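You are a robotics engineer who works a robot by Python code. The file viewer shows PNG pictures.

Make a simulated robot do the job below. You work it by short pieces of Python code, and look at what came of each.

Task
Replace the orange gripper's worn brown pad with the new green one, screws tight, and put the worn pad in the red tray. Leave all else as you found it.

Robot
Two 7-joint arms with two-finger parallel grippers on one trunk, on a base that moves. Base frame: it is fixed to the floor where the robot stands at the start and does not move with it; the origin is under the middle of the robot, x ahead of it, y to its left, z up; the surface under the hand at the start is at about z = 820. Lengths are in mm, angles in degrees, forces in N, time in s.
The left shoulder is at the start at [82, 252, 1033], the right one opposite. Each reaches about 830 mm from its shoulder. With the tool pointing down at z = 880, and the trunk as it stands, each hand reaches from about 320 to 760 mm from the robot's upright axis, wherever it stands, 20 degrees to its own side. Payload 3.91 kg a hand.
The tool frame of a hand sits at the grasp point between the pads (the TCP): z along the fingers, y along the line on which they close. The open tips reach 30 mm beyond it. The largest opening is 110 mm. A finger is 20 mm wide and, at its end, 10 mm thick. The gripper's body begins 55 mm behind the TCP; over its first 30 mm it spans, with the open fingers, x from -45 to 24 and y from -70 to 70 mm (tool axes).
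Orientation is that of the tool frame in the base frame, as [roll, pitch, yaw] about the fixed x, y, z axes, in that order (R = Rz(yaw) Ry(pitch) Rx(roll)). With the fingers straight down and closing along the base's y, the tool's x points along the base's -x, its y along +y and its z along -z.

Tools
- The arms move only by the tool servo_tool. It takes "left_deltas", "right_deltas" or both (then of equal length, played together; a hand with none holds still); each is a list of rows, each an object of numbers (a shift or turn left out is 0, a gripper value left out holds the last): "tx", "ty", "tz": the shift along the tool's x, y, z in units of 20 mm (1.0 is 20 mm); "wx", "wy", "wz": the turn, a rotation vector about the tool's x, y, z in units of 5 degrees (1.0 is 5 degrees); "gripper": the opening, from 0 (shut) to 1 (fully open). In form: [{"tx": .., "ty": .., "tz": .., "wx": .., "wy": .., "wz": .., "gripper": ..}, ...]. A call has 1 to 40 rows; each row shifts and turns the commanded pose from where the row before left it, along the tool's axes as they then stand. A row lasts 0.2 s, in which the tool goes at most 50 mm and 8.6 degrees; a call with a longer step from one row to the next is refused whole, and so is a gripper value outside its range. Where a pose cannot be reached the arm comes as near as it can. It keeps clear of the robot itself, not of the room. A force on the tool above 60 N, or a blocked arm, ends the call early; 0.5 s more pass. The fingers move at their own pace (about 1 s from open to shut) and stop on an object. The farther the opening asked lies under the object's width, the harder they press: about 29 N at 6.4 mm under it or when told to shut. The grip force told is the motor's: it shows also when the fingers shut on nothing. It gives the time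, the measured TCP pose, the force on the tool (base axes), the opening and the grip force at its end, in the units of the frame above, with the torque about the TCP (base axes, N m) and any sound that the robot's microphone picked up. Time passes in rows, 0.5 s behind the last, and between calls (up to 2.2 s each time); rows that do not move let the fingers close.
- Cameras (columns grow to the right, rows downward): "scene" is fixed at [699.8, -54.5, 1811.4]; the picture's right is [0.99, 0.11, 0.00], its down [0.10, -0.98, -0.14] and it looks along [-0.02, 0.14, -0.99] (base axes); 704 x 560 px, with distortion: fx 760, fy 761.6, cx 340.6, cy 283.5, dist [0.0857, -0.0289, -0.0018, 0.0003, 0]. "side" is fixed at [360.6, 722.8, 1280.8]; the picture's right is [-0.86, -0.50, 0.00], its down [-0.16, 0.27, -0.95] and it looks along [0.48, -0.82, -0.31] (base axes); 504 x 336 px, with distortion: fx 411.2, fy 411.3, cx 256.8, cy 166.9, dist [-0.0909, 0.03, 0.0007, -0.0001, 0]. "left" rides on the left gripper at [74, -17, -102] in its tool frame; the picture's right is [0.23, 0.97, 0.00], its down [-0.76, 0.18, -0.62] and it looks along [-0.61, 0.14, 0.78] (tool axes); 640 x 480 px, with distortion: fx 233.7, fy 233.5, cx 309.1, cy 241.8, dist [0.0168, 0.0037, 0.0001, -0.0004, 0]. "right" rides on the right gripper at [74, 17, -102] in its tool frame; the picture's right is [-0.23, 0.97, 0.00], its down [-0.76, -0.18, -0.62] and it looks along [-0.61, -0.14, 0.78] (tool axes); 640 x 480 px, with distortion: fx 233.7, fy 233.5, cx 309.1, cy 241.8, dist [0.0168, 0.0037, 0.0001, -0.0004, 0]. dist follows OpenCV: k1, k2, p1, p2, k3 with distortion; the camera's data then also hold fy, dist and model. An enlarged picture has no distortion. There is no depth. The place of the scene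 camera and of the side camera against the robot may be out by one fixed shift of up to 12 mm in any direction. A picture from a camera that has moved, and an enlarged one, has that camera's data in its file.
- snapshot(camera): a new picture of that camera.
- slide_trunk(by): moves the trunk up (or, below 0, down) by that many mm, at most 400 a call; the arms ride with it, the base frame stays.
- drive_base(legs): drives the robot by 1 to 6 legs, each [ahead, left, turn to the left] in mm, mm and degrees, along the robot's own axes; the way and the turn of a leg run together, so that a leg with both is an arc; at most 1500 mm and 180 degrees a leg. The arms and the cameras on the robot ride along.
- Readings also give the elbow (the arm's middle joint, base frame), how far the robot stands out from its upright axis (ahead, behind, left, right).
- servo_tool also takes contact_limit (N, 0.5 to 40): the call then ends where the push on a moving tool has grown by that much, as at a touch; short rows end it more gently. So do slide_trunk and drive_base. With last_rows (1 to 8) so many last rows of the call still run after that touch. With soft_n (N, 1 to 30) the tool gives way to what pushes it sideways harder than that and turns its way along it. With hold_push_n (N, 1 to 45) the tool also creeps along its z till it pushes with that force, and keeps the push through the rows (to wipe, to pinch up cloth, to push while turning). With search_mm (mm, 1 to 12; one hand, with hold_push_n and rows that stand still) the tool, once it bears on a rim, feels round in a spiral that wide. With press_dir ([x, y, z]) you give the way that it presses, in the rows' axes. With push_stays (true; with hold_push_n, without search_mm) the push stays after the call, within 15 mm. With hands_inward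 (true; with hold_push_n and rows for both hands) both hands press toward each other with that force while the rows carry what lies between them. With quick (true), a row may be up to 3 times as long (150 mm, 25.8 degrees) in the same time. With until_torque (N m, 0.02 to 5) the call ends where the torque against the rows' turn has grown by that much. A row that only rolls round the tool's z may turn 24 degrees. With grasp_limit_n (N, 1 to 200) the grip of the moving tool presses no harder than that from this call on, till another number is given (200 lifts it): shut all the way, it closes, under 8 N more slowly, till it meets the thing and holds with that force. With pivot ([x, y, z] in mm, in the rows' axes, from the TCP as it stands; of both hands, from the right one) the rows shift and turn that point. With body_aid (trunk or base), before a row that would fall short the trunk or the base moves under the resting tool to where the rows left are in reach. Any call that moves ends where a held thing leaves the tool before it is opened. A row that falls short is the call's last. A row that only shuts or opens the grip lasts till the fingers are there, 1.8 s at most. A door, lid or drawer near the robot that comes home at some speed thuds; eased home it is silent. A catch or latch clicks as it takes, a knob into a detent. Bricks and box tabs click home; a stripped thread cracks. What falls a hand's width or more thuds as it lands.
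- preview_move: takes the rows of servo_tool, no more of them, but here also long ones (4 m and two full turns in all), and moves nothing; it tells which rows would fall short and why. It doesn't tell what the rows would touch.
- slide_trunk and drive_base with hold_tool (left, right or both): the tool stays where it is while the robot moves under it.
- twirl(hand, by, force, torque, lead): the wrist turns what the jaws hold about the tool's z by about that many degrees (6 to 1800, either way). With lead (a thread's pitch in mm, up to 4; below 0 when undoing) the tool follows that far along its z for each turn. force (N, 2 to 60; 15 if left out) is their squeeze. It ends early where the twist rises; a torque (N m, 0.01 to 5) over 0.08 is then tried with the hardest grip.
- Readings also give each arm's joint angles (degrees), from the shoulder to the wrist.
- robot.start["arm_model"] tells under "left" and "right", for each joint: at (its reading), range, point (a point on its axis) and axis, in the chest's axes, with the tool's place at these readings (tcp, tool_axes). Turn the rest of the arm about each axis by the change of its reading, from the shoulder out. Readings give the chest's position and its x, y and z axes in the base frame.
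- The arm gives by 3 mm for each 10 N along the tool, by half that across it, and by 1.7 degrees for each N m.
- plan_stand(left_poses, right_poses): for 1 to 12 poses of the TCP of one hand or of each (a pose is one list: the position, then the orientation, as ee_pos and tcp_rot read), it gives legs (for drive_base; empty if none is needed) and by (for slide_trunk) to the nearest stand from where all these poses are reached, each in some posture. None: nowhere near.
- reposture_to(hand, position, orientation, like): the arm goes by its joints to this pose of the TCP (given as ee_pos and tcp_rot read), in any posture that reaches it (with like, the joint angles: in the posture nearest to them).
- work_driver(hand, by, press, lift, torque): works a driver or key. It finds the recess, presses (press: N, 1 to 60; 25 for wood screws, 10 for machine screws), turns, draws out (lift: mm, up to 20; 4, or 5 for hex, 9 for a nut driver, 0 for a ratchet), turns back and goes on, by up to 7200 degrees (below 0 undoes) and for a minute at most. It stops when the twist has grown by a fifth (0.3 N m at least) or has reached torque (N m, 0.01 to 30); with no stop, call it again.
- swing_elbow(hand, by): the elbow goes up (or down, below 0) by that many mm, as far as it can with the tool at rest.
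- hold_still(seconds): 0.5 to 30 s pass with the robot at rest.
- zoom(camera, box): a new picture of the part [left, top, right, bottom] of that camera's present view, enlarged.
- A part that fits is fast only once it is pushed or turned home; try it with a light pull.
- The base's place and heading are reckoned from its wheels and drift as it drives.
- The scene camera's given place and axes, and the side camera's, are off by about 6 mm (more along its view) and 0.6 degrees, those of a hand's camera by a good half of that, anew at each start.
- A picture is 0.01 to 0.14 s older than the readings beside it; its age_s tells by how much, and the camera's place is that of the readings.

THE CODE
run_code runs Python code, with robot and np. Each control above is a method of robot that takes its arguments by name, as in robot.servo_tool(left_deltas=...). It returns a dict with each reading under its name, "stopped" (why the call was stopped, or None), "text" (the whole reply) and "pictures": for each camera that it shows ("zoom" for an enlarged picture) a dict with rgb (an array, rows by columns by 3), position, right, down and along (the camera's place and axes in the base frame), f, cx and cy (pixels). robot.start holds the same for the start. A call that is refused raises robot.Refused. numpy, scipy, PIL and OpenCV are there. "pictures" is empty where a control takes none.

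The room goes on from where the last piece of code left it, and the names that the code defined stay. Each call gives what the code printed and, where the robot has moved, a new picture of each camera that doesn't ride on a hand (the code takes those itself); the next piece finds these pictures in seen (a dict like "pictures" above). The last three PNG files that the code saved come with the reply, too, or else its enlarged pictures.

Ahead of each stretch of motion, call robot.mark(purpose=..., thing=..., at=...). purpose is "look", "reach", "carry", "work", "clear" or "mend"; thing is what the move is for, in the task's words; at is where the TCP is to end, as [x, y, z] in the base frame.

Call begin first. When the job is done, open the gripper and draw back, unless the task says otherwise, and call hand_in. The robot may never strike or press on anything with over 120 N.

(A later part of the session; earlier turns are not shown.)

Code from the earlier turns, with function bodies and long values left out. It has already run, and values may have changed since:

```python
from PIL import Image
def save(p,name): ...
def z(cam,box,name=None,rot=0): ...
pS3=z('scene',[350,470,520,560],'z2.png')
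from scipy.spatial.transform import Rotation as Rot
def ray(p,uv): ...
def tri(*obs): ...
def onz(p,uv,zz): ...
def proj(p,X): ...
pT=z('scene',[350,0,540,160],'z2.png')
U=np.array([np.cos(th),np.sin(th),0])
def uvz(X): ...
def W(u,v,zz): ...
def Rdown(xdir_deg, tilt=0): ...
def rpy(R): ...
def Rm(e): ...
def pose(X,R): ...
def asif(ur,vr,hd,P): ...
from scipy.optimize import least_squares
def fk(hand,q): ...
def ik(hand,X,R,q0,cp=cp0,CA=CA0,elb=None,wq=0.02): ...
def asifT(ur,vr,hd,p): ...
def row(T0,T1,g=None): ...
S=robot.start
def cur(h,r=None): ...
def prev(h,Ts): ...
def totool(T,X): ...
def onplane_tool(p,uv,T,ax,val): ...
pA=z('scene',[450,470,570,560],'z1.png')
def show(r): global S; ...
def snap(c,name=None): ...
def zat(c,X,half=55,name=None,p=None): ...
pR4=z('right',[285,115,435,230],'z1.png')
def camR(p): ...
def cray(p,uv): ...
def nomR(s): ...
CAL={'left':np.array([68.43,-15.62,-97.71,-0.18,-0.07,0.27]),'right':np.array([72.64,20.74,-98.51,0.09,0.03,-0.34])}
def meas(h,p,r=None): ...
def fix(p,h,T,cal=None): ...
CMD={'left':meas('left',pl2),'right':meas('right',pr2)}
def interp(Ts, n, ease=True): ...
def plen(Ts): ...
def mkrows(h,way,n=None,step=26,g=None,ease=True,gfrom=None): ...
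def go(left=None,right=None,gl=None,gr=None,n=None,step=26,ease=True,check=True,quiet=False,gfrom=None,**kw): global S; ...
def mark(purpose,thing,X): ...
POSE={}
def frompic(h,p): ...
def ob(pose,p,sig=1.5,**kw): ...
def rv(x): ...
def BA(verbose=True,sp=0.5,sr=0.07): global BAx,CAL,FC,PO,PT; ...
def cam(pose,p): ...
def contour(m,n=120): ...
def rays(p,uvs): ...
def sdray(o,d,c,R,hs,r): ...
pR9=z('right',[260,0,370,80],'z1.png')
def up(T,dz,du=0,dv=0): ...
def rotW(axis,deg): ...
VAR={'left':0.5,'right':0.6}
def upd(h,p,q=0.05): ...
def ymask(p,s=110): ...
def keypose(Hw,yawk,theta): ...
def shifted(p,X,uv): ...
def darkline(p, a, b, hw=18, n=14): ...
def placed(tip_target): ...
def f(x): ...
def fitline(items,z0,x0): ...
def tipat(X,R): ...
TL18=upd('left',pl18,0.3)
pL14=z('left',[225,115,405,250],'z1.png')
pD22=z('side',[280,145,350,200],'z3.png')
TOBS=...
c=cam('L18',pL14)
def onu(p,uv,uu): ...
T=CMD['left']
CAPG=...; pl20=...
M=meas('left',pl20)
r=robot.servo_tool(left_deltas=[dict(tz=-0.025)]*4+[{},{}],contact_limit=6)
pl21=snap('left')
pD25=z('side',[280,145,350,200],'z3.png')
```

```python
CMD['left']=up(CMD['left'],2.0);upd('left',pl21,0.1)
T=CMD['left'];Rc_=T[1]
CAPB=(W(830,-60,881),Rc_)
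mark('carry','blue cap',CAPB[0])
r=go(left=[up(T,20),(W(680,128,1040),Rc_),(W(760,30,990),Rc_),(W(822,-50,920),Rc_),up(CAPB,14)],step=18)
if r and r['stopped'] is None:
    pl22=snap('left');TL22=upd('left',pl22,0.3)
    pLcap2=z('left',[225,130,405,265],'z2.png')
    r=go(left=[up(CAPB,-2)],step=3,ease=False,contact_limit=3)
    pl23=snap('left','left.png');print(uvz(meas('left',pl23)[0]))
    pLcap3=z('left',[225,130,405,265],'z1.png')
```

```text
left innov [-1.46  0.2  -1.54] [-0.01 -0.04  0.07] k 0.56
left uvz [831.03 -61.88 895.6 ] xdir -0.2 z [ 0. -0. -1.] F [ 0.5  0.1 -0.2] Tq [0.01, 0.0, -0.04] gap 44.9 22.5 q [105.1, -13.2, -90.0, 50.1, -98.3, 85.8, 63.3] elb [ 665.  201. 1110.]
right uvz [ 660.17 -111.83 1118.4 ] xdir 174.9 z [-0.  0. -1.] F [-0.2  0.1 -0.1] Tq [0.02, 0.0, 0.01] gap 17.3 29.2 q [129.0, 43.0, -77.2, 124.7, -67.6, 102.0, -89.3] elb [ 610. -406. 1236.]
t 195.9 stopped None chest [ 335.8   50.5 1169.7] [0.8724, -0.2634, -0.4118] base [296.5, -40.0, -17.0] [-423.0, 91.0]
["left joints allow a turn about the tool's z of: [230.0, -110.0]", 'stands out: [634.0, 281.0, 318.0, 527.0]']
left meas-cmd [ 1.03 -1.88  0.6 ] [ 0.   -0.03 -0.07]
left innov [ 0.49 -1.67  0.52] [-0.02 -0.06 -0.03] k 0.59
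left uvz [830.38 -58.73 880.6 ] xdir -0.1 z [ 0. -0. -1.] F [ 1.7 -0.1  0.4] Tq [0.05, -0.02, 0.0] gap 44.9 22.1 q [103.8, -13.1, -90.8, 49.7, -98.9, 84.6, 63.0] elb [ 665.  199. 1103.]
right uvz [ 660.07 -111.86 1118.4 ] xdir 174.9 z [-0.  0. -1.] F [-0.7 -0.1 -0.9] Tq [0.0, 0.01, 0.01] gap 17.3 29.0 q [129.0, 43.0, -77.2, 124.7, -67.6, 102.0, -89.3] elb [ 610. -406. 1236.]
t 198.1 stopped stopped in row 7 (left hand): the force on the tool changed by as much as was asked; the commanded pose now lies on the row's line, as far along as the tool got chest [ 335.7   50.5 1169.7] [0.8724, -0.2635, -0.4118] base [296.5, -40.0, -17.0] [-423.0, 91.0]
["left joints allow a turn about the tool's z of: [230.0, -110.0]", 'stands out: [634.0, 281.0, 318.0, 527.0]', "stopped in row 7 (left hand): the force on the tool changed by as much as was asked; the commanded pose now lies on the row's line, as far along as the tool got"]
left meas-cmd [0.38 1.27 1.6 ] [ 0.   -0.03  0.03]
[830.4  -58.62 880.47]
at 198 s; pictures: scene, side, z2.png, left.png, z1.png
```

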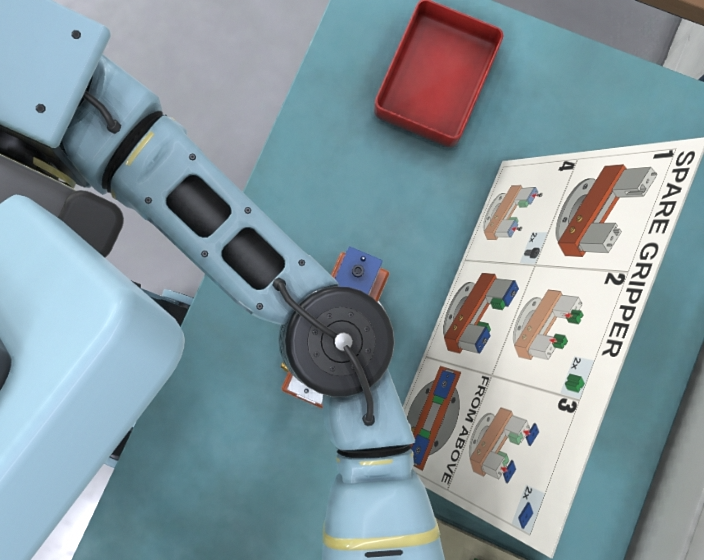

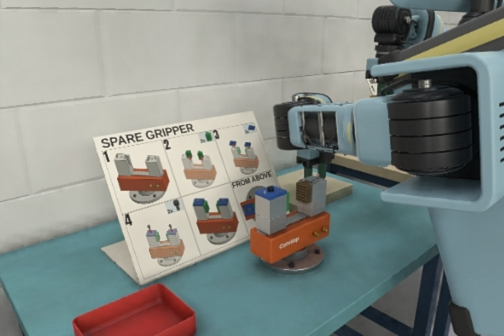

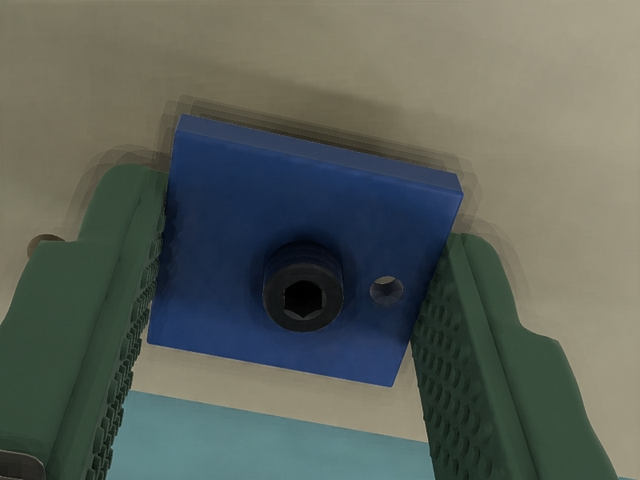

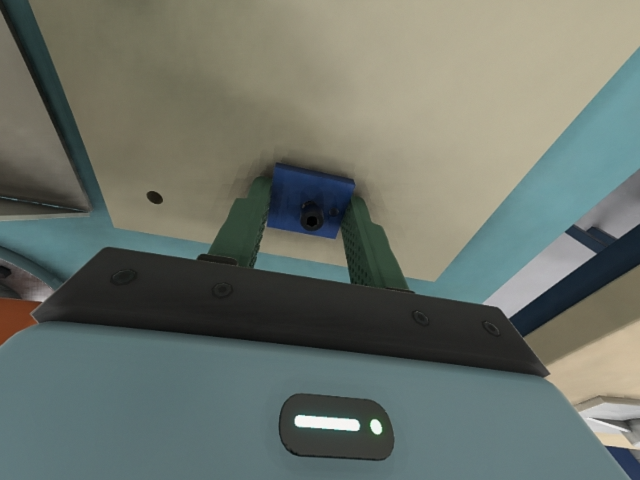

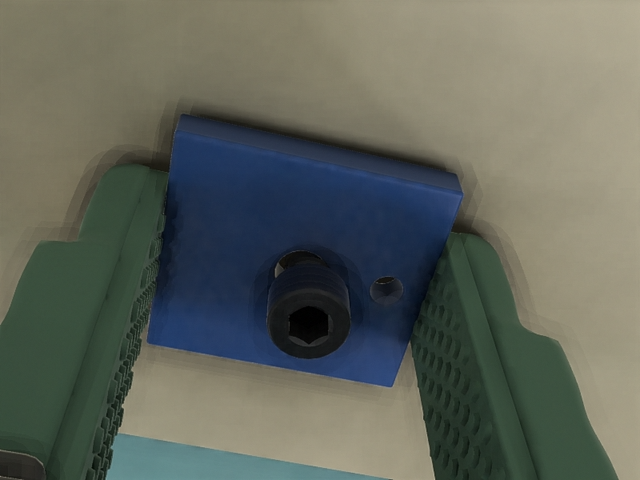

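```python
M=meas('left',pl23);CMD['left']=((M[0]+np.r_[CAPB[0][:2],M[0][2]])/2,CAPB[1]);VAR['left']=0.3
CAPB=CMD['left'];print(uvz(CAPB[0]))
POSE['L23']=('left',CAPB,1)
# green pad from earlier pictures
ob('R2',pR4,g1=(380,297),g2=(432,286)) if False else None
c=cam('R5',pR9)
for zz in (887,): print('R5',[uvz(onz(c,uv,zz)).round(1) for uv in [(250,175),(323,155),(315,90),(345,82),(351,123),(402,108)]])
c=cam('scene',pS3);print('scene',[uvz(onz(c,uv,887)).round(1) for uv in [(515,493),(575,535)]])
c=cam('scene',pA);print('scene',[uvz(onz(c,uv,887)).round(1) for uv in [(145,532),(199,557)]])
sB=uvz(PT['shB']);sT=uvz(PT['shT'])
def dsheet(P):
    p=np.array([uvz(x) for x in np.atleast_2d(P)]);a=sB[[0,2]];b=sT[[0,2]];d=(b-a)/np.linalg.norm(b-a);nn=np.array([d[1],-d[0]])
    q=p[:,[0,2]]-a;t=q@d;s_=q@nn
    return np.sqrt(np.maximum(0,np.maximum(-t,t-np.linalg.norm(b-a)))**2+np.maximum(0,np.maximum(-s_,s_-3))**2+np.maximum(0,97.5-p[:,1])**2)
gx,gy,gz=np.meshgrid(np.linspace(-26,26,14),np.linspace(-62,62,32),np.linspace(-128,-55,18));BODY=np.c_[gx.ravel(),gy.ravel(),gz.ravel()]
def armclear(T,elb):
    cp1=np.array(S['chest position']);CA1=np.array(S['chest axes']).T
    q,e,pts=ik('left',T[0],T[1],np.array(S['left_joint angles']),cp1,CA1,elb=elb)
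    w=pts[5];el=pts[3];L=np.linalg.norm(el-w);ss=np.linspace(0,L,40);rad=np.interp(ss,[0,55,85,130,190,240,L],[48,45,62,62,45,45,60])
    fa=w+np.outer(ss/L,el-w)
    return 'elbow',uvz(el).round(0),'forearm',round(float((dsheet(fa)-rad).min()),1),'body',round(float(dsheet(T[0]+BODY@T[1].T).min()),1),q.round(0)
for tilt in (0,8,15,22):
    R=Rdown(0,-tilt);corner=W(912.5,32,862);T=(corner-R@np.array([10,0,30.]),R)
    for elb in (1100,1200): print(tilt,uvz(T[0]).round(1),armclear(T,elb))
```

```text
[830.2  -59.31 880.47]
R5 [array([909.5,  12.6, 887. ]), array([921.5,  12.3, 887. ]), array([921.8,  20. , 887. ]), array([926.6,  19.8, 887. ]), array([926.6,  15. , 887. ]), array([934.8,  14.9, 887. ])]
scene [array([902.2,  46.4, 887. ]), array([921.5,  42.5, 887. ])]
scene [array([902.2,  46.5, 887. ]), array([913.6,  46.2, 887. ])]
0 [902.5  32.  892. ] ('elbow', array([ 675.,  240., 1100.]), 'forearm', 7.4, 'body', 3.5, array([ 103.,   -6.,  -81.,   43., -105.,   88.,   48.]))
0 [902.5  32.  892. ] ('elbow', array([ 668.,  196., 1196.]), 'forearm', 15.2, 'body', 3.5, array([ 125.,  -16., -147.,   43.,  -33.,   64.,   38.]))
8 [898.4  32.  890.3] ('elbow', array([ 680.,  272., 1100.]), 'forearm', 22.2, 'body', 3.5, array([ 103.,   -0.,  -86.,   57., -108.,   83.,   57.]))
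8 [898.4  32.  890.3] ('elbow', array([ 679.,  239., 1200.]), 'forearm', 26.1, 'body', 3.5, array([ 124.,   -7., -130.,   57.,  -64.,   59.,   56.]))
15 [895.1  32.  888.4] ('elbow', array([ 681.,  291., 1100.]), 'forearm', 35.3, 'body', 3.5, array([ 104.,    3.,  -89.,   66., -113.,   79.,   65.]))
15 [895.1  32.  888.4] ('elbow', array([ 682.,  260., 1200.]), 'forearm', 38.0, 'body', 3.5, array([ 124.,   -3., -125.,   66.,  -80.,   56.,   68.]))
22 [892.   32.  886.1] ('elbow', array([ 681.,  305., 1100.]), 'forearm', 48.1, 'body', 3.5, array([ 104.,    5.,  -92.,   73., -120.,   76.,   72.]))
22 [892.   32.  886.1] ('elbow', array([ 683.,  271., 1200.]), 'forearm', 50.1, 'body', 3.5, array([ 124.,   -1., -124.,   73.,  -94.,   55.,   79.]))
at 198 s; pictures: none, as the robot has not moved
```

```python
mark('clear','blue cap',CAPB[0]+W(0,0,30))
r=robot.servo_tool(left_deltas=[dict(gripper=56/110),{}])
Rw=Rdown(-90.25,-10)
WG=(W(655.2,185.6,953)-Rw@np.array([10,0,30.]),Rw);print(uvz(WG[0]))
mark('reach','worn brown pad',WG[0])
r=go(left=[up(CAPB,30),(W(800,-20,980),Rdown(-15)),(W(720,110,1045),Rdown(-60,-5)),(W(662,190,1040),Rw),up(WG,38)],gl=44,gfrom=0.3,step=26)
if r:
    pl24=snap('left','left.png');TL24=upd('left',pl24,0.4)
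    pL15=z('left',[250,95,380,215],'z1.png');pD26=z('side',[280,150,350,215],'z3.png')
```

```text
[655.27 200.66 980.81]
left uvz [ 655.7   200.26 1019.  ] xdir -90.2 z [ 0.   -0.17 -0.99] F [-0.6  0.5 -0.1] Tq [-0.04, -0.01, 0.0] gap 44.4 0.0 q [107.0, 47.2, -72.6, 132.4, -84.7, 92.5, -5.4] elb [ 597.  527. 1138.]
right uvz [ 660.17 -111.83 1118.4 ] xdir 174.9 z [-0.  0. -1.] F [-0.8  0.2 -1.2] Tq [-0.02, 0.01, -0.03] gap 17.3 29.2 q [129.0, 43.0, -77.2, 124.7, -67.6, 102.0, -89.3] elb [ 610. -406. 1236.]
t 203.1 stopped None chest [ 335.8   50.6 1169.7] [0.8724, -0.2634, -0.4118] base [296.5, -40.0, -17.0] [-423.0, 91.0]
["left joints allow a turn about the tool's z of: [160.0, -180.0]", 'stands out: [416.0, 281.0, 548.0, 527.0]']
left meas-cmd [ 0.44 -0.4   0.19] [ 0.3  -0.1   0.07]
left innov [-0.22 -0.79  0.7 ] [ 0.26 -0.11  0.06] k 0.67
at 203 s; pictures: scene, side, left.png, z1.png, z3.png
```

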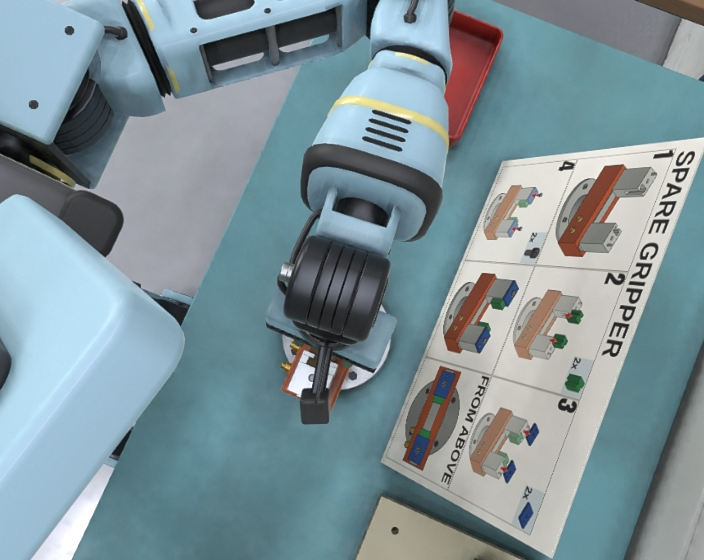

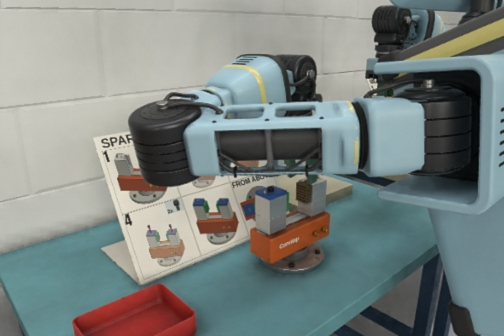

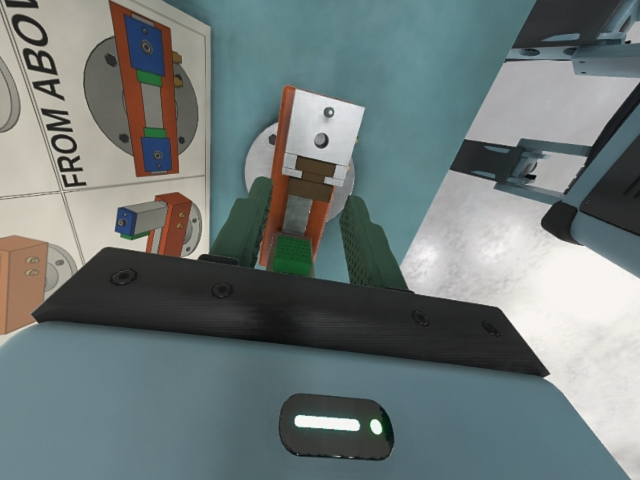

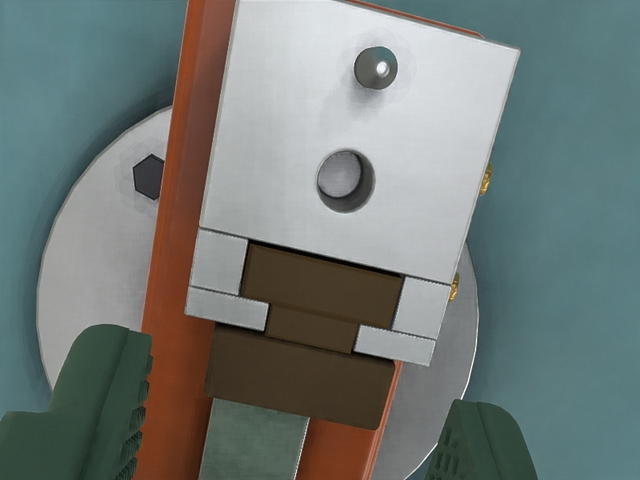

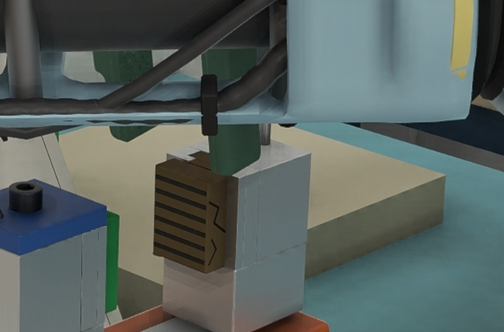

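```python
pL16=z('left',[262,120,368,200],'z1.png')
im=Image.fromarray(pL16['rgb']).crop((130,150,520,480)).resize((1170,990),Image.LANCZOS);im.save('z2.png')
POSE['L24']=('left',TL24,1)
ob('L24',pL15,p1=(429,366),p2=(185,315),p4=(521,48),pinA=(382,68),thr=(346,180));ob('side',pD26,p1=(237,175),p4=(311,152))
ob('side',pD25,p1=(237,239),p4=(322,211),p2=(152,211))
TOBS+=[('L24',pL15,(152,335),'L24',np.array([10,-22.2,30.]),0.6),('L24',pL15,(456,400),'L24',np.array([10,22.2,30.]),0.6)]
BA(False);print(CAL['left'],uvz(PO['L24'][0]),uvz(TL24[0]))
for k in ('p1','p2','p4','c1','c2','c4','pinA','A2'): print(k,uvz(PT[k]))
c=cam('L24',pL15);zt=PT['c1'][2]-8
print([uvz(onz(c,uv,zt)).round(2) for uv in [(429,366),(185,315),(521,48),(346,180),(376,68)]])
print('slot',[uvz(onz(c,uv,zt)).round(2) for uv in [(248,239),(405,275),(392,331),(360,324),(354,351),(264,332),(269,304),(239,297)]])
print('pad',[uvz(onz(c,uv,zt-1)).round(2) for uv in [(216,323),(396,361),(379,431),(205,393)]])
```

```text
[ 68.72 -14.65 -98.2    0.13   0.08   0.47] [ 655.76  199.87 1019.22] [ 655.12  200.13 1019.27]
p1 [635.41 183.97 979.3 ]
p2 [674.71 184.06 978.79]
p4 [635.03 138.59 978.43]
c1 [635.42 183.93 986.44]
c2 [674.83 183.68 986.36]
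c4 [635.18 138.54 986.51]
pinA [654.74 145.34 990.39]
A2 [654.96 160.2  996.9 ]
[array([635.14, 184.12, 978.44]), array([674.75, 184.16, 978.44]), array([635.05, 138.6 , 978.44]), array([654.81, 160.09, 978.44]), array([654.14, 145.25, 978.44])]
slot [array([667.29, 171.12, 978.44]), array([642.72, 171.26, 978.44]), array([642.46, 179.93, 978.44]), array([647.69, 179.91, 978.44]), array([647.58, 184.24, 978.44]), array([662.21, 184.22, 978.44]), array([662.3 , 179.83, 978.44]), array([667.04, 179.75, 978.44])]
pad [array([669.82, 184.63, 977.44]), array([640.38, 184.66, 977.44]), array([640.07, 196.67, 977.44]), array([669.62, 196.11, 977.44])]
at 203 s; pictures: z1.png, z2.png
```

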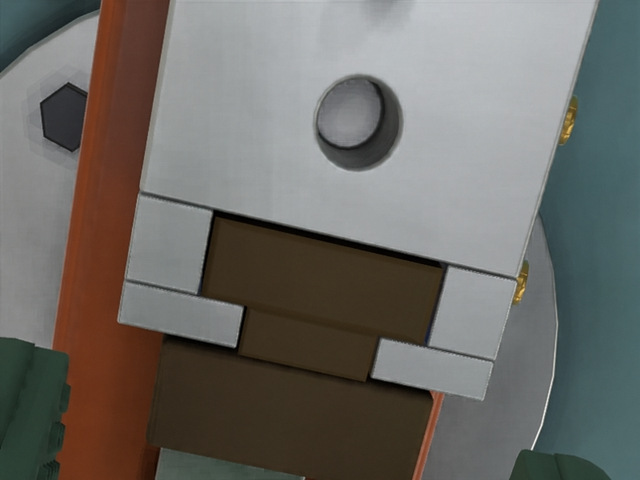

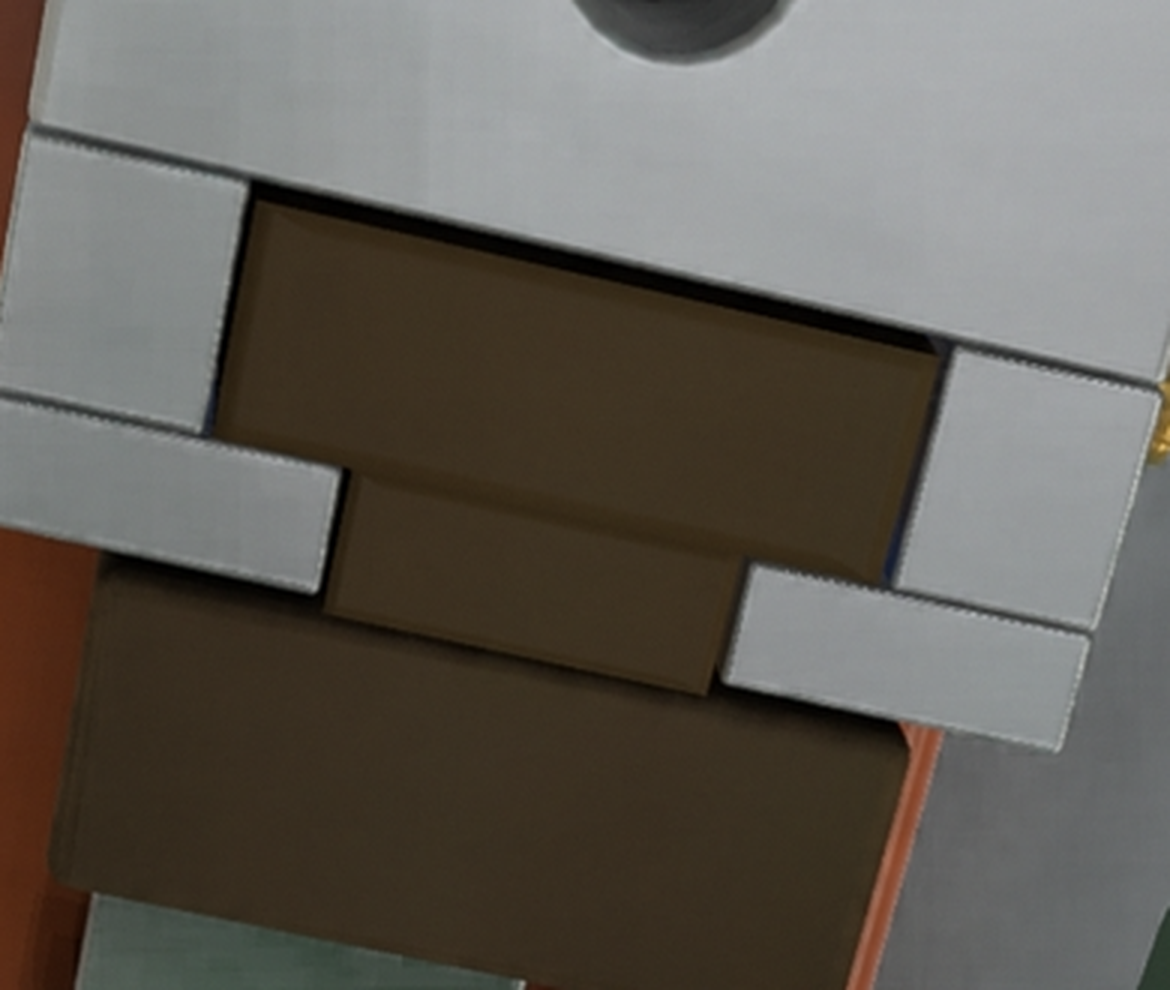

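```python
off=TL24[0]-PO['L24'][0]
Rw=Rot.from_matrix(TL24[1]@PO['L24'][1].T).as_matrix()@Rdown(-90.05,-10)
WG=(W(654.95,186.0,953)+off-Rw@np.array([10,0,30.]),Rw)
mark('reach','worn brown pad',WG[0])
r=go(left=[up(WG,25),WG],gl=40,step=8,contact_limit=4,quiet=True);print(r['stopped'],r['left_contact_force'])
if r['stopped'] is None:
    r=robot.servo_tool(left_deltas=[dict(gripper=0.0),{},{}],grasp_limit_n=25);show(r)
    pl25=snap('left');TL25=CMD['left'];print(uvz(meas('left',pl25)[0]-TL25[0]))
    pLw0=z('left',[255,155,361,235],'z1.png')
    if 26<r['left_finger_gap']<32:
        mark('work','worn brown pad',WG[0]+W(0,0,41))
        r=go(left=[up(WG,41)],step=6,contact_limit=12)
        pl26=snap('left');TL26=CMD['left'];print(uvz(meas('left',pl26)[0]-TL26[0]))
        pLw1=z('left',[255,135,361,215],'z2.png');pD27=z('side',[280,150,350,215],'z3.png')
```

```text
left meas-cmd [ 0.49 -0.91  0.44] [-0.    0.39 -0.21]
None [0.3, 0.6, -1.0]
left uvz [655.14 200.4  981.2 ] xdir -90.1 z [-0.01 -0.17 -0.98] F [ 1.  -0.2  0.5] Tq [0.03, 0.0, 0.01] gap 29.5 22.3 q [103.1, 48.3, -76.6, 133.0, -90.5, 88.8, -6.6] elb [ 592.  529. 1124.]
right uvz [ 660.17 -111.83 1118.4 ] xdir 174.9 z [-0.  0. -1.] F [-0.9  0.1 -0.8] Tq [-0.02, -0.02, 0.04] gap 17.3 28.6 q [128.9, 43.0, -77.3, 124.7, -67.7, 101.9, -89.3] elb [ 610. -406. 1236.]
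t 206.5 stopped None chest [ 336.4   50.5 1169.7] [0.8728, -0.2635, -0.4108] base [296.5, -40.0, -17.0] [-423.0, 91.0]
["left joints allow a turn about the tool's z of: [160.0, -180.0]", 'stands out: [416.0, 281.0, 551.0, 527.0]']
[ 0.4  -0.01  0.33]
left uvz [ 653.8   201.34 1021.6 ] xdir -90.0 z [-0.01 -0.17 -0.98] F [ 0.2 -0.3 -0.4] Tq [-0.01, -0.03, -0.03] gap 29.5 23.2 q [107.4, 47.5, -72.7, 132.3, -83.8, 92.3, -5.7] elb [ 597.  528. 1142.]
right uvz [ 660.17 -111.83 1118.4 ] xdir 174.9 z [-0.  0. -1.] F [ 0.4  0.7 -0.4] Tq [0.05, 0.01, -0.04] gap 17.3 28.7 q [128.9, 43.0, -77.3, 124.7, -67.7, 101.9, -89.3] elb [ 610. -406. 1236.]
t 208.7 stopped None chest [ 336.5   50.5 1169.7] [0.8728, -0.2635, -0.4108] base [296.5, -40.0, -17.0] [-423.0, 91.0]
["left joints allow a turn about the tool's z of: [160.0, -180.0]", 'stands out: [416.0, 281.0, 549.0, 527.0]']
left meas-cmd [-0.53  0.03 -0.26] [-0.    0.39 -0.01]
[ 0.29  0.68 -0.1 ]
at 209 s; pictures: scene, side, z1.png, z2.png, z3.png
```

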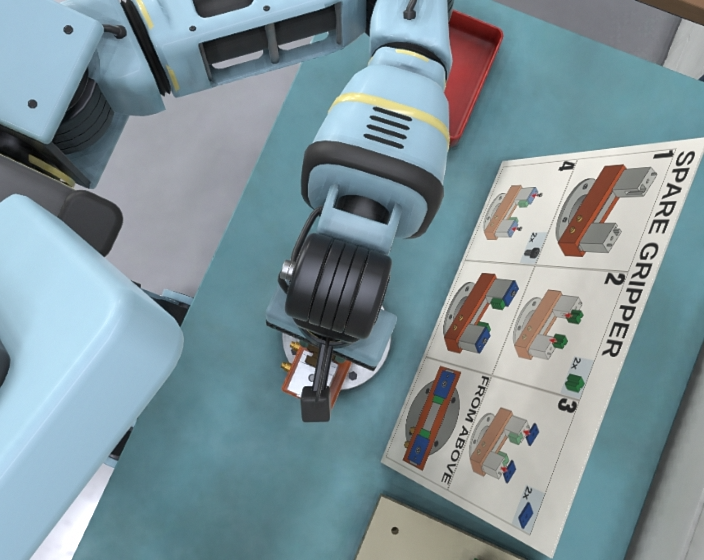

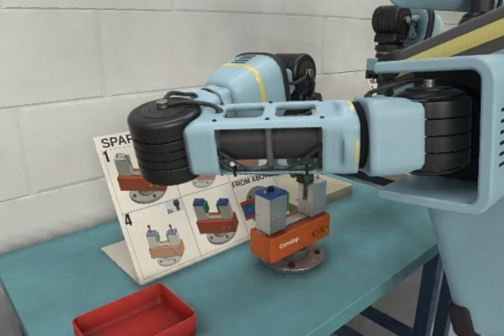

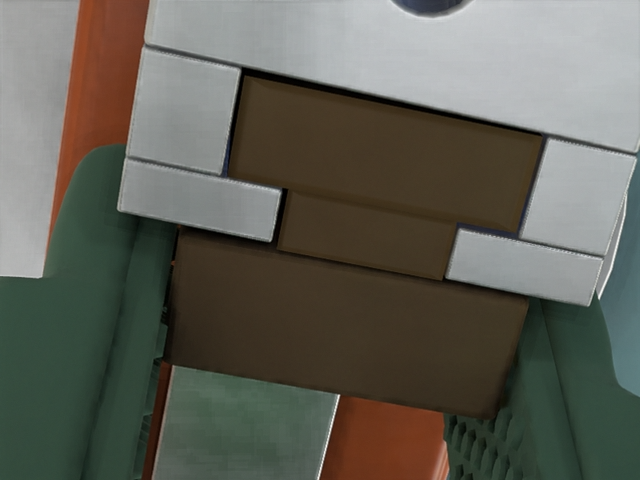

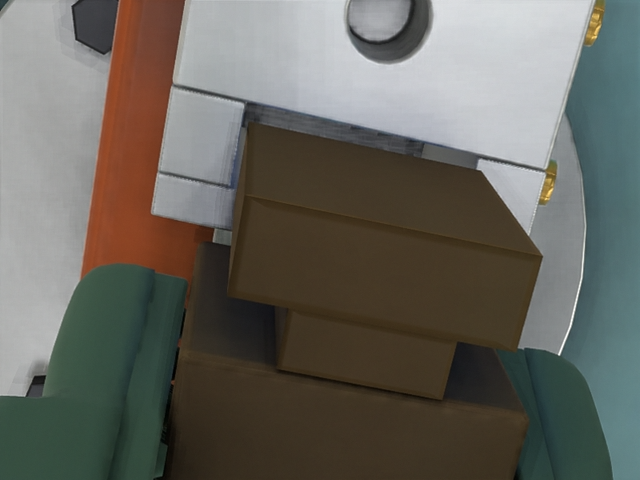

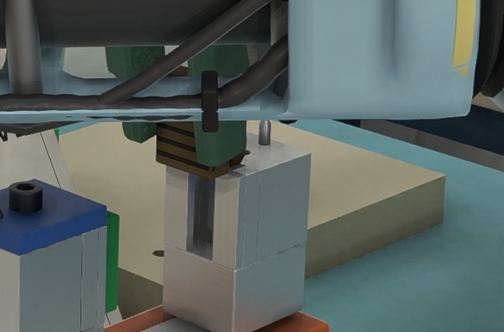

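```python
c=cam('scene',pT)
print([uvz(onz(c,uv,855)).round(0) for uv in [(262,2),(556,112),(400,487),(103,362)]])
TRAY=(W(655,580,864),Rdown(-90,-10))
mark('carry','worn brown pad',TRAY[0])
T=CMD['left']
r=go(left=[up(T,20,0,6),(W(660,240,1056),T[1]),(W(665,340,1056),T[1]),(W(662,470,990),TRAY[1]),(W(656,570,915),TRAY[1]),up(TRAY,14)],step=22)
if r and r['stopped'] is None:
    pl27=snap('left','left.png');upd('left',pl27,0.4)
    r=go(left=[up(TRAY,-6)],step=4,ease=False,contact_limit=3)
    pl28=snap('left','z1.png')
```

```text
[array([587., 665., 855.]), array([702., 667., 855.]), array([702., 512., 855.]), array([586., 514., 855.])]
left uvz [654.96 581.18 877.1 ] xdir -90.2 z [-0.01 -0.17 -0.98] F [-0.2  0.2 -0.8] Tq [-0.03, -0.01, 0.03] gap 29.5 23.0 q [83.6, 92.9, -77.5, 102.9, -82.2, 70.7, -83.2] elb [ 365.  638. 1160.]
right uvz [ 660.17 -111.83 1118.4 ] xdir 174.9 z [-0.  0. -1.] F [-0.1 -0.4 -0.6] Tq [0.01, 0.02, -0.01] gap 17.3 28.7 q [129.0, 43.0, -77.2, 124.6, -67.6, 102.0, -89.3] elb [ 609. -406. 1231.]
t 213.6 stopped None chest [ 336.9   50.4 1169.7] [0.8721, -0.2634, -0.4123] base [296.5, -40.0, -17.0] [-423.0, 91.0]
["left joints allow a turn about the tool's z of: [80.0, -250.0]", 'stands out: [419.0, 281.0, 646.0, 527.0]']
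left meas-cmd [-0.04  1.18 -0.9 ] [ 0.    0.3  -0.25]
left innov [-0.01  0.67 -1.57] [ 0.06  0.32 -0.24] k 0.64
left uvz [656.29 579.91 864.1 ] xdir -90.2 z [ 0.01 -0.18 -0.98] F [-0.9  0.3  0.3] Tq [-0.02, 0.01, 0.03] gap 29.5 22.4 q [82.3, 92.5, -78.2, 102.5, -82.4, 68.2, -83.7] elb [ 367.  636. 1161.]
right uvz [ 660.1  -111.95 1118.4 ] xdir 174.9 z [-0.  0. -1.] F [-0.1 -0.  -0.5] Tq [-0.01, 0.05, 0.0] gap 17.3 28.2 q [129.0, 43.0, -77.2, 124.6, -67.5, 102.0, -89.3] elb [ 609. -406. 1231.]
t 215.3 stopped stopped in row 6 (left hand): the force on the tool changed by as much as was asked; the commanded pose now lies on the row's line, as far along as the tool got chest [ 336.7   50.3 1169.6] [0.8722, -0.2634, -0.4123] base [296.5, -40.0, -17.0] [-423.0, 92.0]
["left joints allow a turn about the tool's z of: [80.0, -250.0]", 'stands out: [418.0, 281.0, 646.0, 527.0]', "stopped in row 6 (left hand): the force on the tool changed by as much as was asked; the commanded pose now lies on the row's line, as far along as the tool got"]
left meas-cmd [ 1.29 -0.09  6.1 ] [-0.2  -0.3  -0.15]
at 215 s; pictures: scene, side, left.png, z1.png
```

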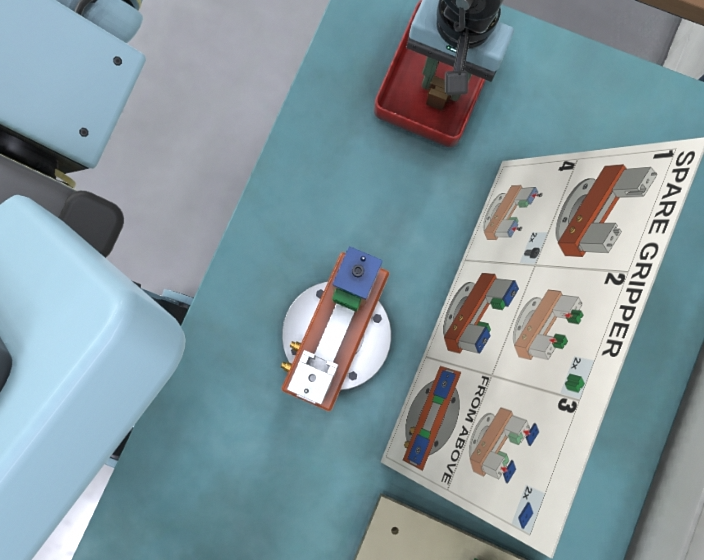

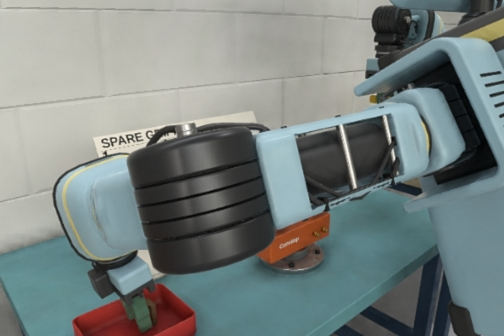

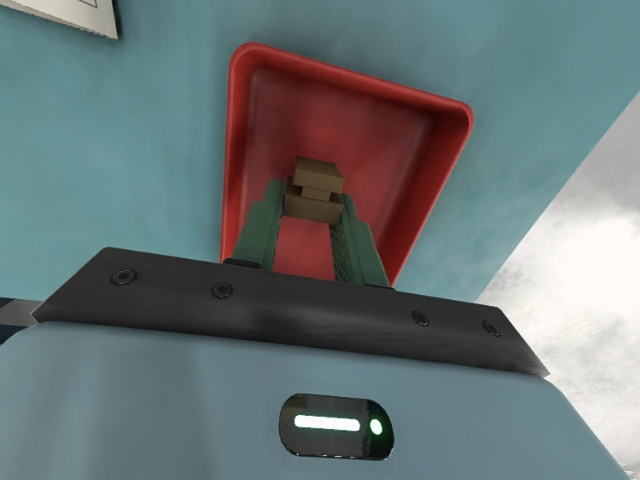

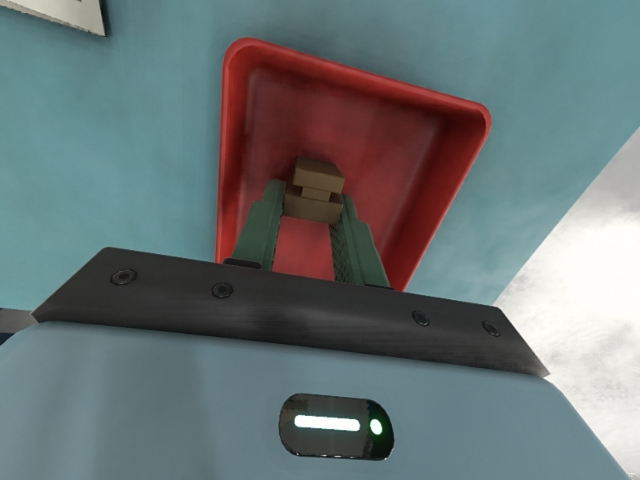

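```python
pS5=z('scene',[260,320,380,420],'z2.png')
M=meas('left',pl28);CMD['left']=(np.r_[(M[0][:2]+CMD['left'][0][:2])/2,M[0][2]],Rot.from_matrix([M[1],CMD['left'][1]]).mean().as_matrix());VAR['left']=0.4
T=CMD['left']
mark('clear','worn brown pad',T[0]+W(0,0,50))
r=robot.servo_tool(left_deltas=[dict(gripper=46/110),{}])
Rg=Rdown(0,-10)
GG=(W(920.7,27.3,856)-Rg@np.array([10,0,30.]),Rg);print(uvz(GG[0]))
mark('reach','new green pad',GG[0])
way=[up(T,45),(W(665,510,985),Rdown(-85,-8)),(W(690,340,1060),Rdown(-60,-5)),(W(735,150,1055),Rdown(-25,-6)),(W(800,30,1010),Rdown(-3,-10)),(W(875,15,950),Rg),up(GG,44,0,-4)]
r=go(left=way,gl=50,step=30)
if r:
    pl29=snap('left','left.png');TL29=upd('left',pl29,0.5)
    pL17=z('left',[245,105,385,215],'z1.png')
```

```text
[905.64  27.3  883.81]
left uvz [906.89  22.45 926.5 ] xdir 0.1 z [ 0.17  0.   -0.99] F [-0.3 -0.8 -0.7] Tq [-0.03, 0.01, 0.0] gap 50.3 0.0 q [107.7, -1.7, -87.3, 55.8, -105.4, 83.4, 57.7] elb [ 683.  266. 1124.]
right uvz [ 660.2  -111.92 1118.4 ] xdir 174.9 z [-0.  0. -1.] F [0.5 0.6 0.3] Tq [-0.01, -0.02, 0.01] gap 17.3 29.0 q [129.0, 43.0, -77.2, 124.6, -67.6, 102.0, -89.3] elb [ 608. -408. 1233.]
t 222.3 stopped None chest [ 336.8   50.4 1169.9] [0.8723, -0.2634, -0.4119] base [296.5, -40.0, -17.0] [-423.0, 92.0]
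["left joints allow a turn about the tool's z of: [230.0, -120.0]", 'stands out: [690.0, 281.0, 309.0, 527.0]']
left meas-cmd [ 1.25 -0.85 -1.31] [0.1  0.3  0.12]
left innov [ 0.45 -0.33 -1.01] [0.16 0.26 0.08] k 0.72
at 222 s; pictures: scene, side, z2.png, left.png, z1.png
```

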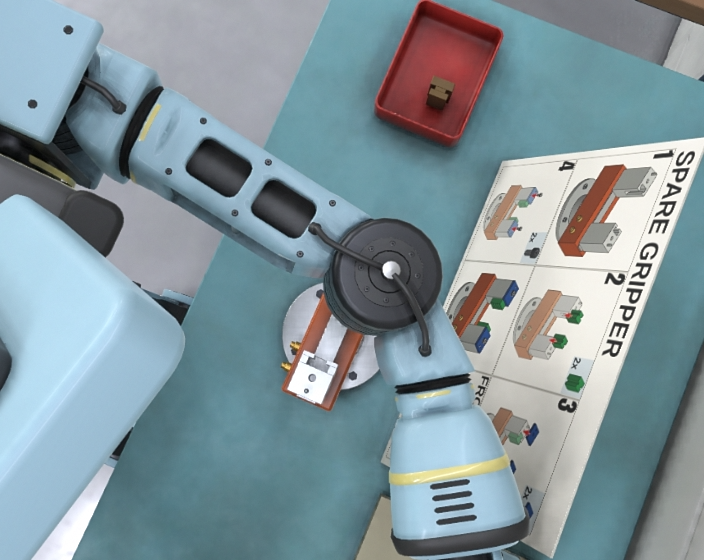

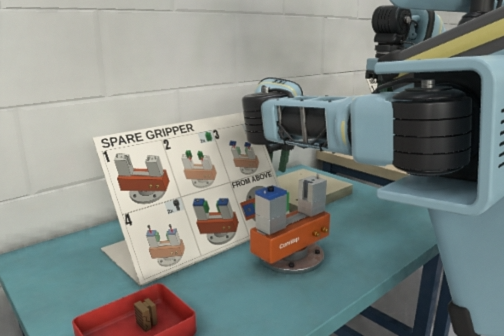

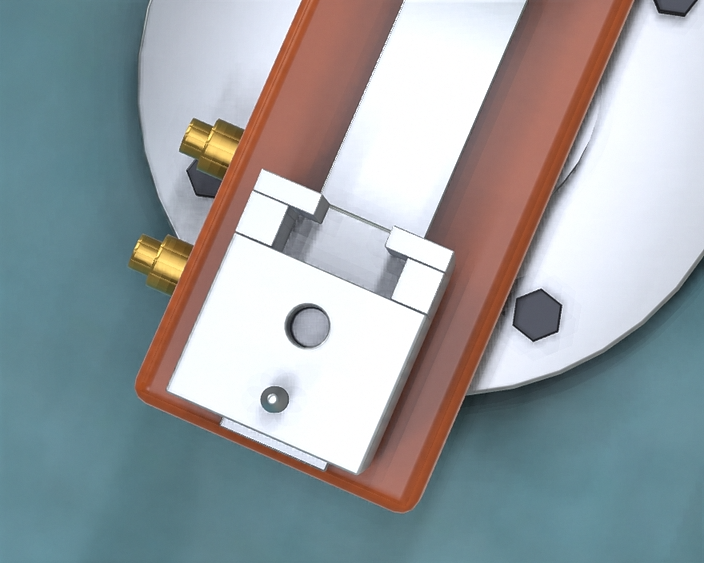

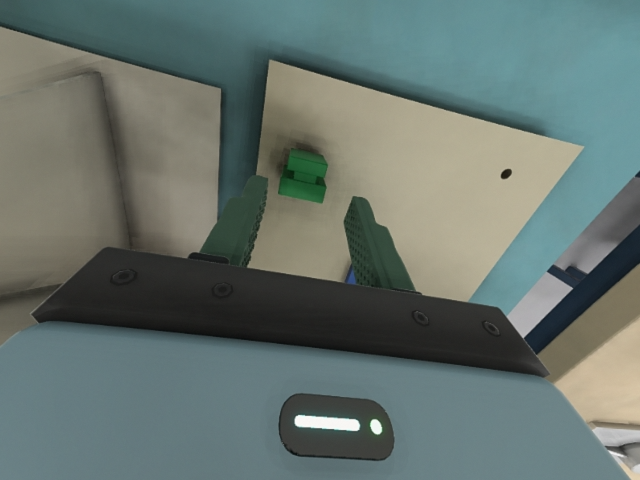

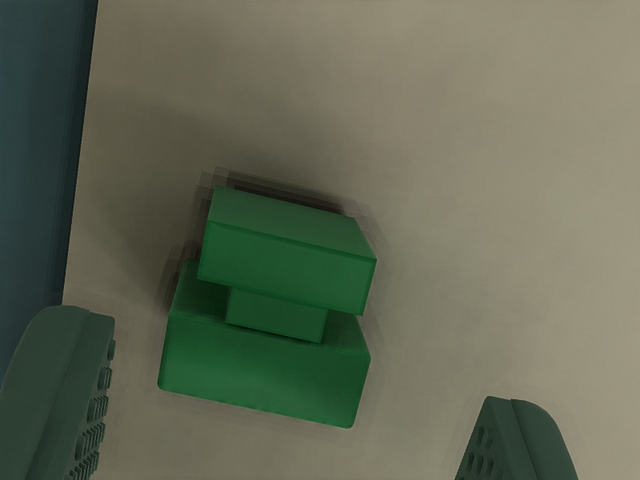

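```python
POSE['L29']=('left',TL29,1)
ob('L29',pl29,0.7,keyhole=(506,174),bFL=(270,59.5),bFR=(584,147))
ob('scene',pS5,p1=(261,170),p2=(453,252),p4=(166,390),thr=(307,326))
TOBS+=[('L29',pL17,(115,318),'L29',np.array([10,-25.15,30.]),0.6),('L29',pL17,(487,396),'L29',np.array([10,25.15,30.]),0.6)]
BA(False);print(CAL['left'],uvz(PO['L29'][0]),uvz(TL29[0]),uvz(PT['keyhole']),uvz(PT['bFL']))
c=cam('L29',pL17)
GP=[((-12,0,1),(206,219)),((12,0,1),(377,259)),((-12,0,0),(215,185)),((12,0,0),(354,217)),((-12,8,1),(197,279)),((12,8,1),(364,315)),((-7,13,1),(224,323)),((7,13,1),(321,343)),((-15,25,1),(156,389)),((15,25,1),(353,430))]
def f(x):
    R=rv([0,0,x[2]]);e=[]
    for (a,b,h),uv in GP: e.append(proj(c,W(x[0],x[1],x[4])+R@W(-b*x[5],-a*x[5],h*x[3]))-np.array(uv))
    return np.r_[np.concatenate(e),(x[4]-849.6)/0.3]
s=least_squares(f,[935,27,0,37,849.6,1]);print(s.x,s.fun.round(1));GX=s.x
```

```text
[ 68.74 -14.74 -98.45   0.11   0.13   0.43] [906.37  22.95 927.37] [905.97  23.06 927.08] [ 950.48 -132.61  849.17] [981.65  61.64 849.24]
[933.84  27.15  -0.09  37.26 849.6    1.01] [ 0.7  0.6  0.  -0.4  0.4 -0.3  0.2  0.2 -0.6 -0.3 -1.4  0.4  0.9 -1.5 -0.6 -0.8 -0.1  1.3  0.6  0.8  0. ]
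at 222 s; pictures: none, as the robot has not moved
```

```python
off=TL29[0]-PO['L29'][0]
Rg=Rot.from_matrix(TL29[1]@PO['L29'][1].T).as_matrix()@Rdown(-0.1,-10)
GG=(W(919.4,27.15,856.2)+off-Rg@np.array([10,0,30.]),Rg)
mark('reach','new green pad',GG[0])
r=go(left=[up(GG,30),GG],gl=41,step=8,contact_limit=4,quiet=True);print(r['stopped'],r['left_contact_force'])
if r['stopped'] is None:
    r=robot.servo_tool(left_deltas=[dict(gripper=0.0),{},{}],grasp_limit_n=200);show(r)
    pl30=snap('left','left.png');TL30=CMD['left'];print(uvz(meas('left',pl30)[0]-TL30[0]))
    pLg0=z('left',[255,155,361,235],'z1.png');pLg0b=z('left',[250,150,370,260],'z2.png')
```

```text
left meas-cmd [ 1.23  0.72 -2.12] [0.08 0.18 0.24]
None [0.5, -0.8, -0.2]
left uvz [905.69  28.05 883.  ] xdir 0.1 z [ 0.17  0.   -0.98] F [ 0.   0.3 -0.4] Tq [-0.02, -0.02, -0.01] gap 29.0 29.0 q [104.0, -1.3, -89.3, 55.5, -107.5, 79.7, 57.9] elb [ 680.  270. 1100.]
right uvz [ 660.17 -111.83 1118.4 ] xdir 174.9 z [-0.  0. -1.] F [ 0.5  0.8 -0.5] Tq [0.01, 0.0, -0.03] gap 17.3 29.1 q [129.0, 43.0, -77.2, 124.6, -67.6, 102.0, -89.3] elb [ 608. -408. 1233.]
t 225.7 stopped None chest [ 336.8   50.4 1169.9] [0.8723, -0.2634, -0.4119] base [296.5, -40.0, -17.0] [-423.0, 92.0]
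["left joints allow a turn about the tool's z of: [230.0, -120.0]", 'stands out: [688.0, 281.0, 308.0, 527.0]']
[ 1.07  0.79 -0.21]
at 226 s; pictures: scene, side, left.png, z1.png, z2.png
```

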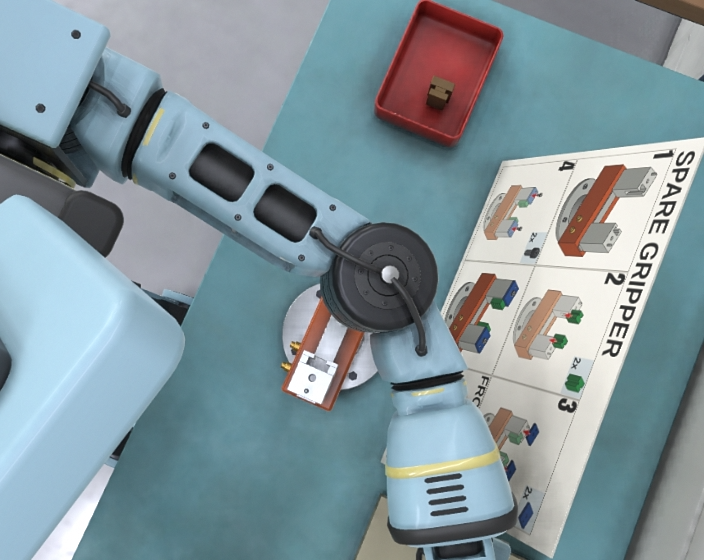

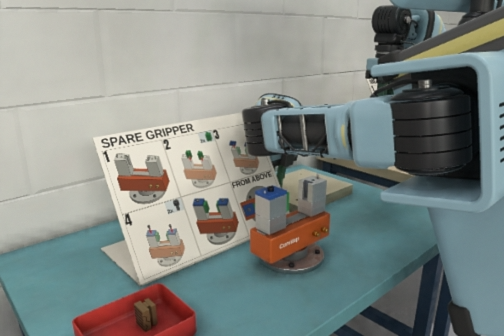

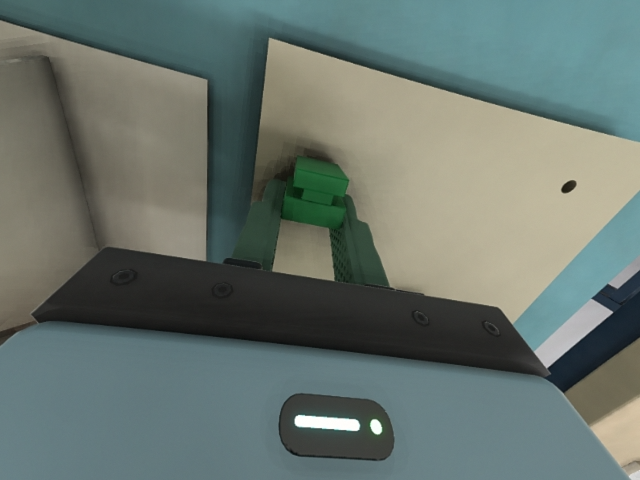

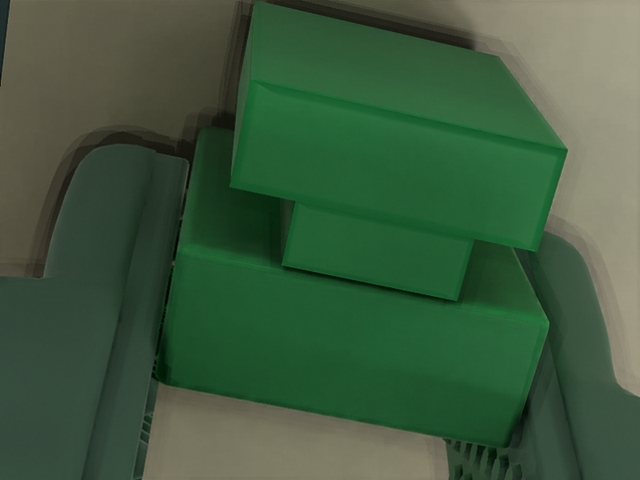

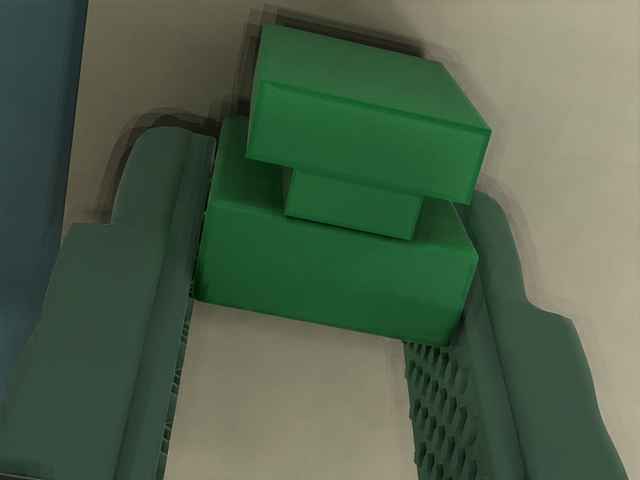

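```python
T=CMD['left']
HOV=up(TL26,-2.5)
Rw2=HOV[1]
mark('carry','new green pad',WG[0]+W(0,0,-6))
way=[up(T,14,0,-2),(W(890,16,935),T[1]),(W(845,12,990),Rdown(-3,-10)),(W(775,60,1038),Rdown(-25,-10)),(W(700,165,1046),Rdown(-70,-10)),(W(660,200,1038),Rw2),HOV]
r=go(left=way,step=22)
if r and r['stopped'] is None:
    pl31=snap('left','left.png');TL31=upd('left',pl31,0.3)
    pLg1=z('left',[255,135,361,215],'z1.png');pLg1b=z('left',[250,85,390,190],'z2.png');pD28=z('side',[280,150,350,215],'z3.png')
```

```text
left uvz [ 655.64  201.81 1018.8 ] xdir -90.0 z [ 0.   -0.18 -0.98] F [-0.3 -0.5  0.8] Tq [0.07, 0.01, -0.05] gap 29.0 29.3 q [107.0, 48.1, -73.0, 132.8, -84.8, 91.6, -5.7] elb [ 595.  531. 1137.]
right uvz [ 660.17 -111.83 1118.4 ] xdir 174.9 z [-0.  0. -1.] F [-0.2 -0.4 -0.5] Tq [0.01, -0.04, 0.0] gap 17.3 29.0 q [128.8, 43.1, -77.3, 124.7, -67.7, 101.9, -89.4] elb [ 608. -408. 1233.]
t 231.3 stopped None chest [ 335.5   50.3 1171.1] [0.8731, -0.2637, -0.4101] base [296.5, -40.0, -17.0] [-423.0, 92.0]
["left joints allow a turn about the tool's z of: [160.0, -180.0]", 'stands out: [415.0, 280.0, 552.0, 527.0]']
left meas-cmd [ 1.32  0.49 -0.56] [-0.3  -0.1   0.07]
left innov [ 0.73  1.2  -0.85] [-0.24 -0.15  0.07] k 0.61
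at 231 s; pictures: scene, side, z1.png, z2.png, z3.png
```

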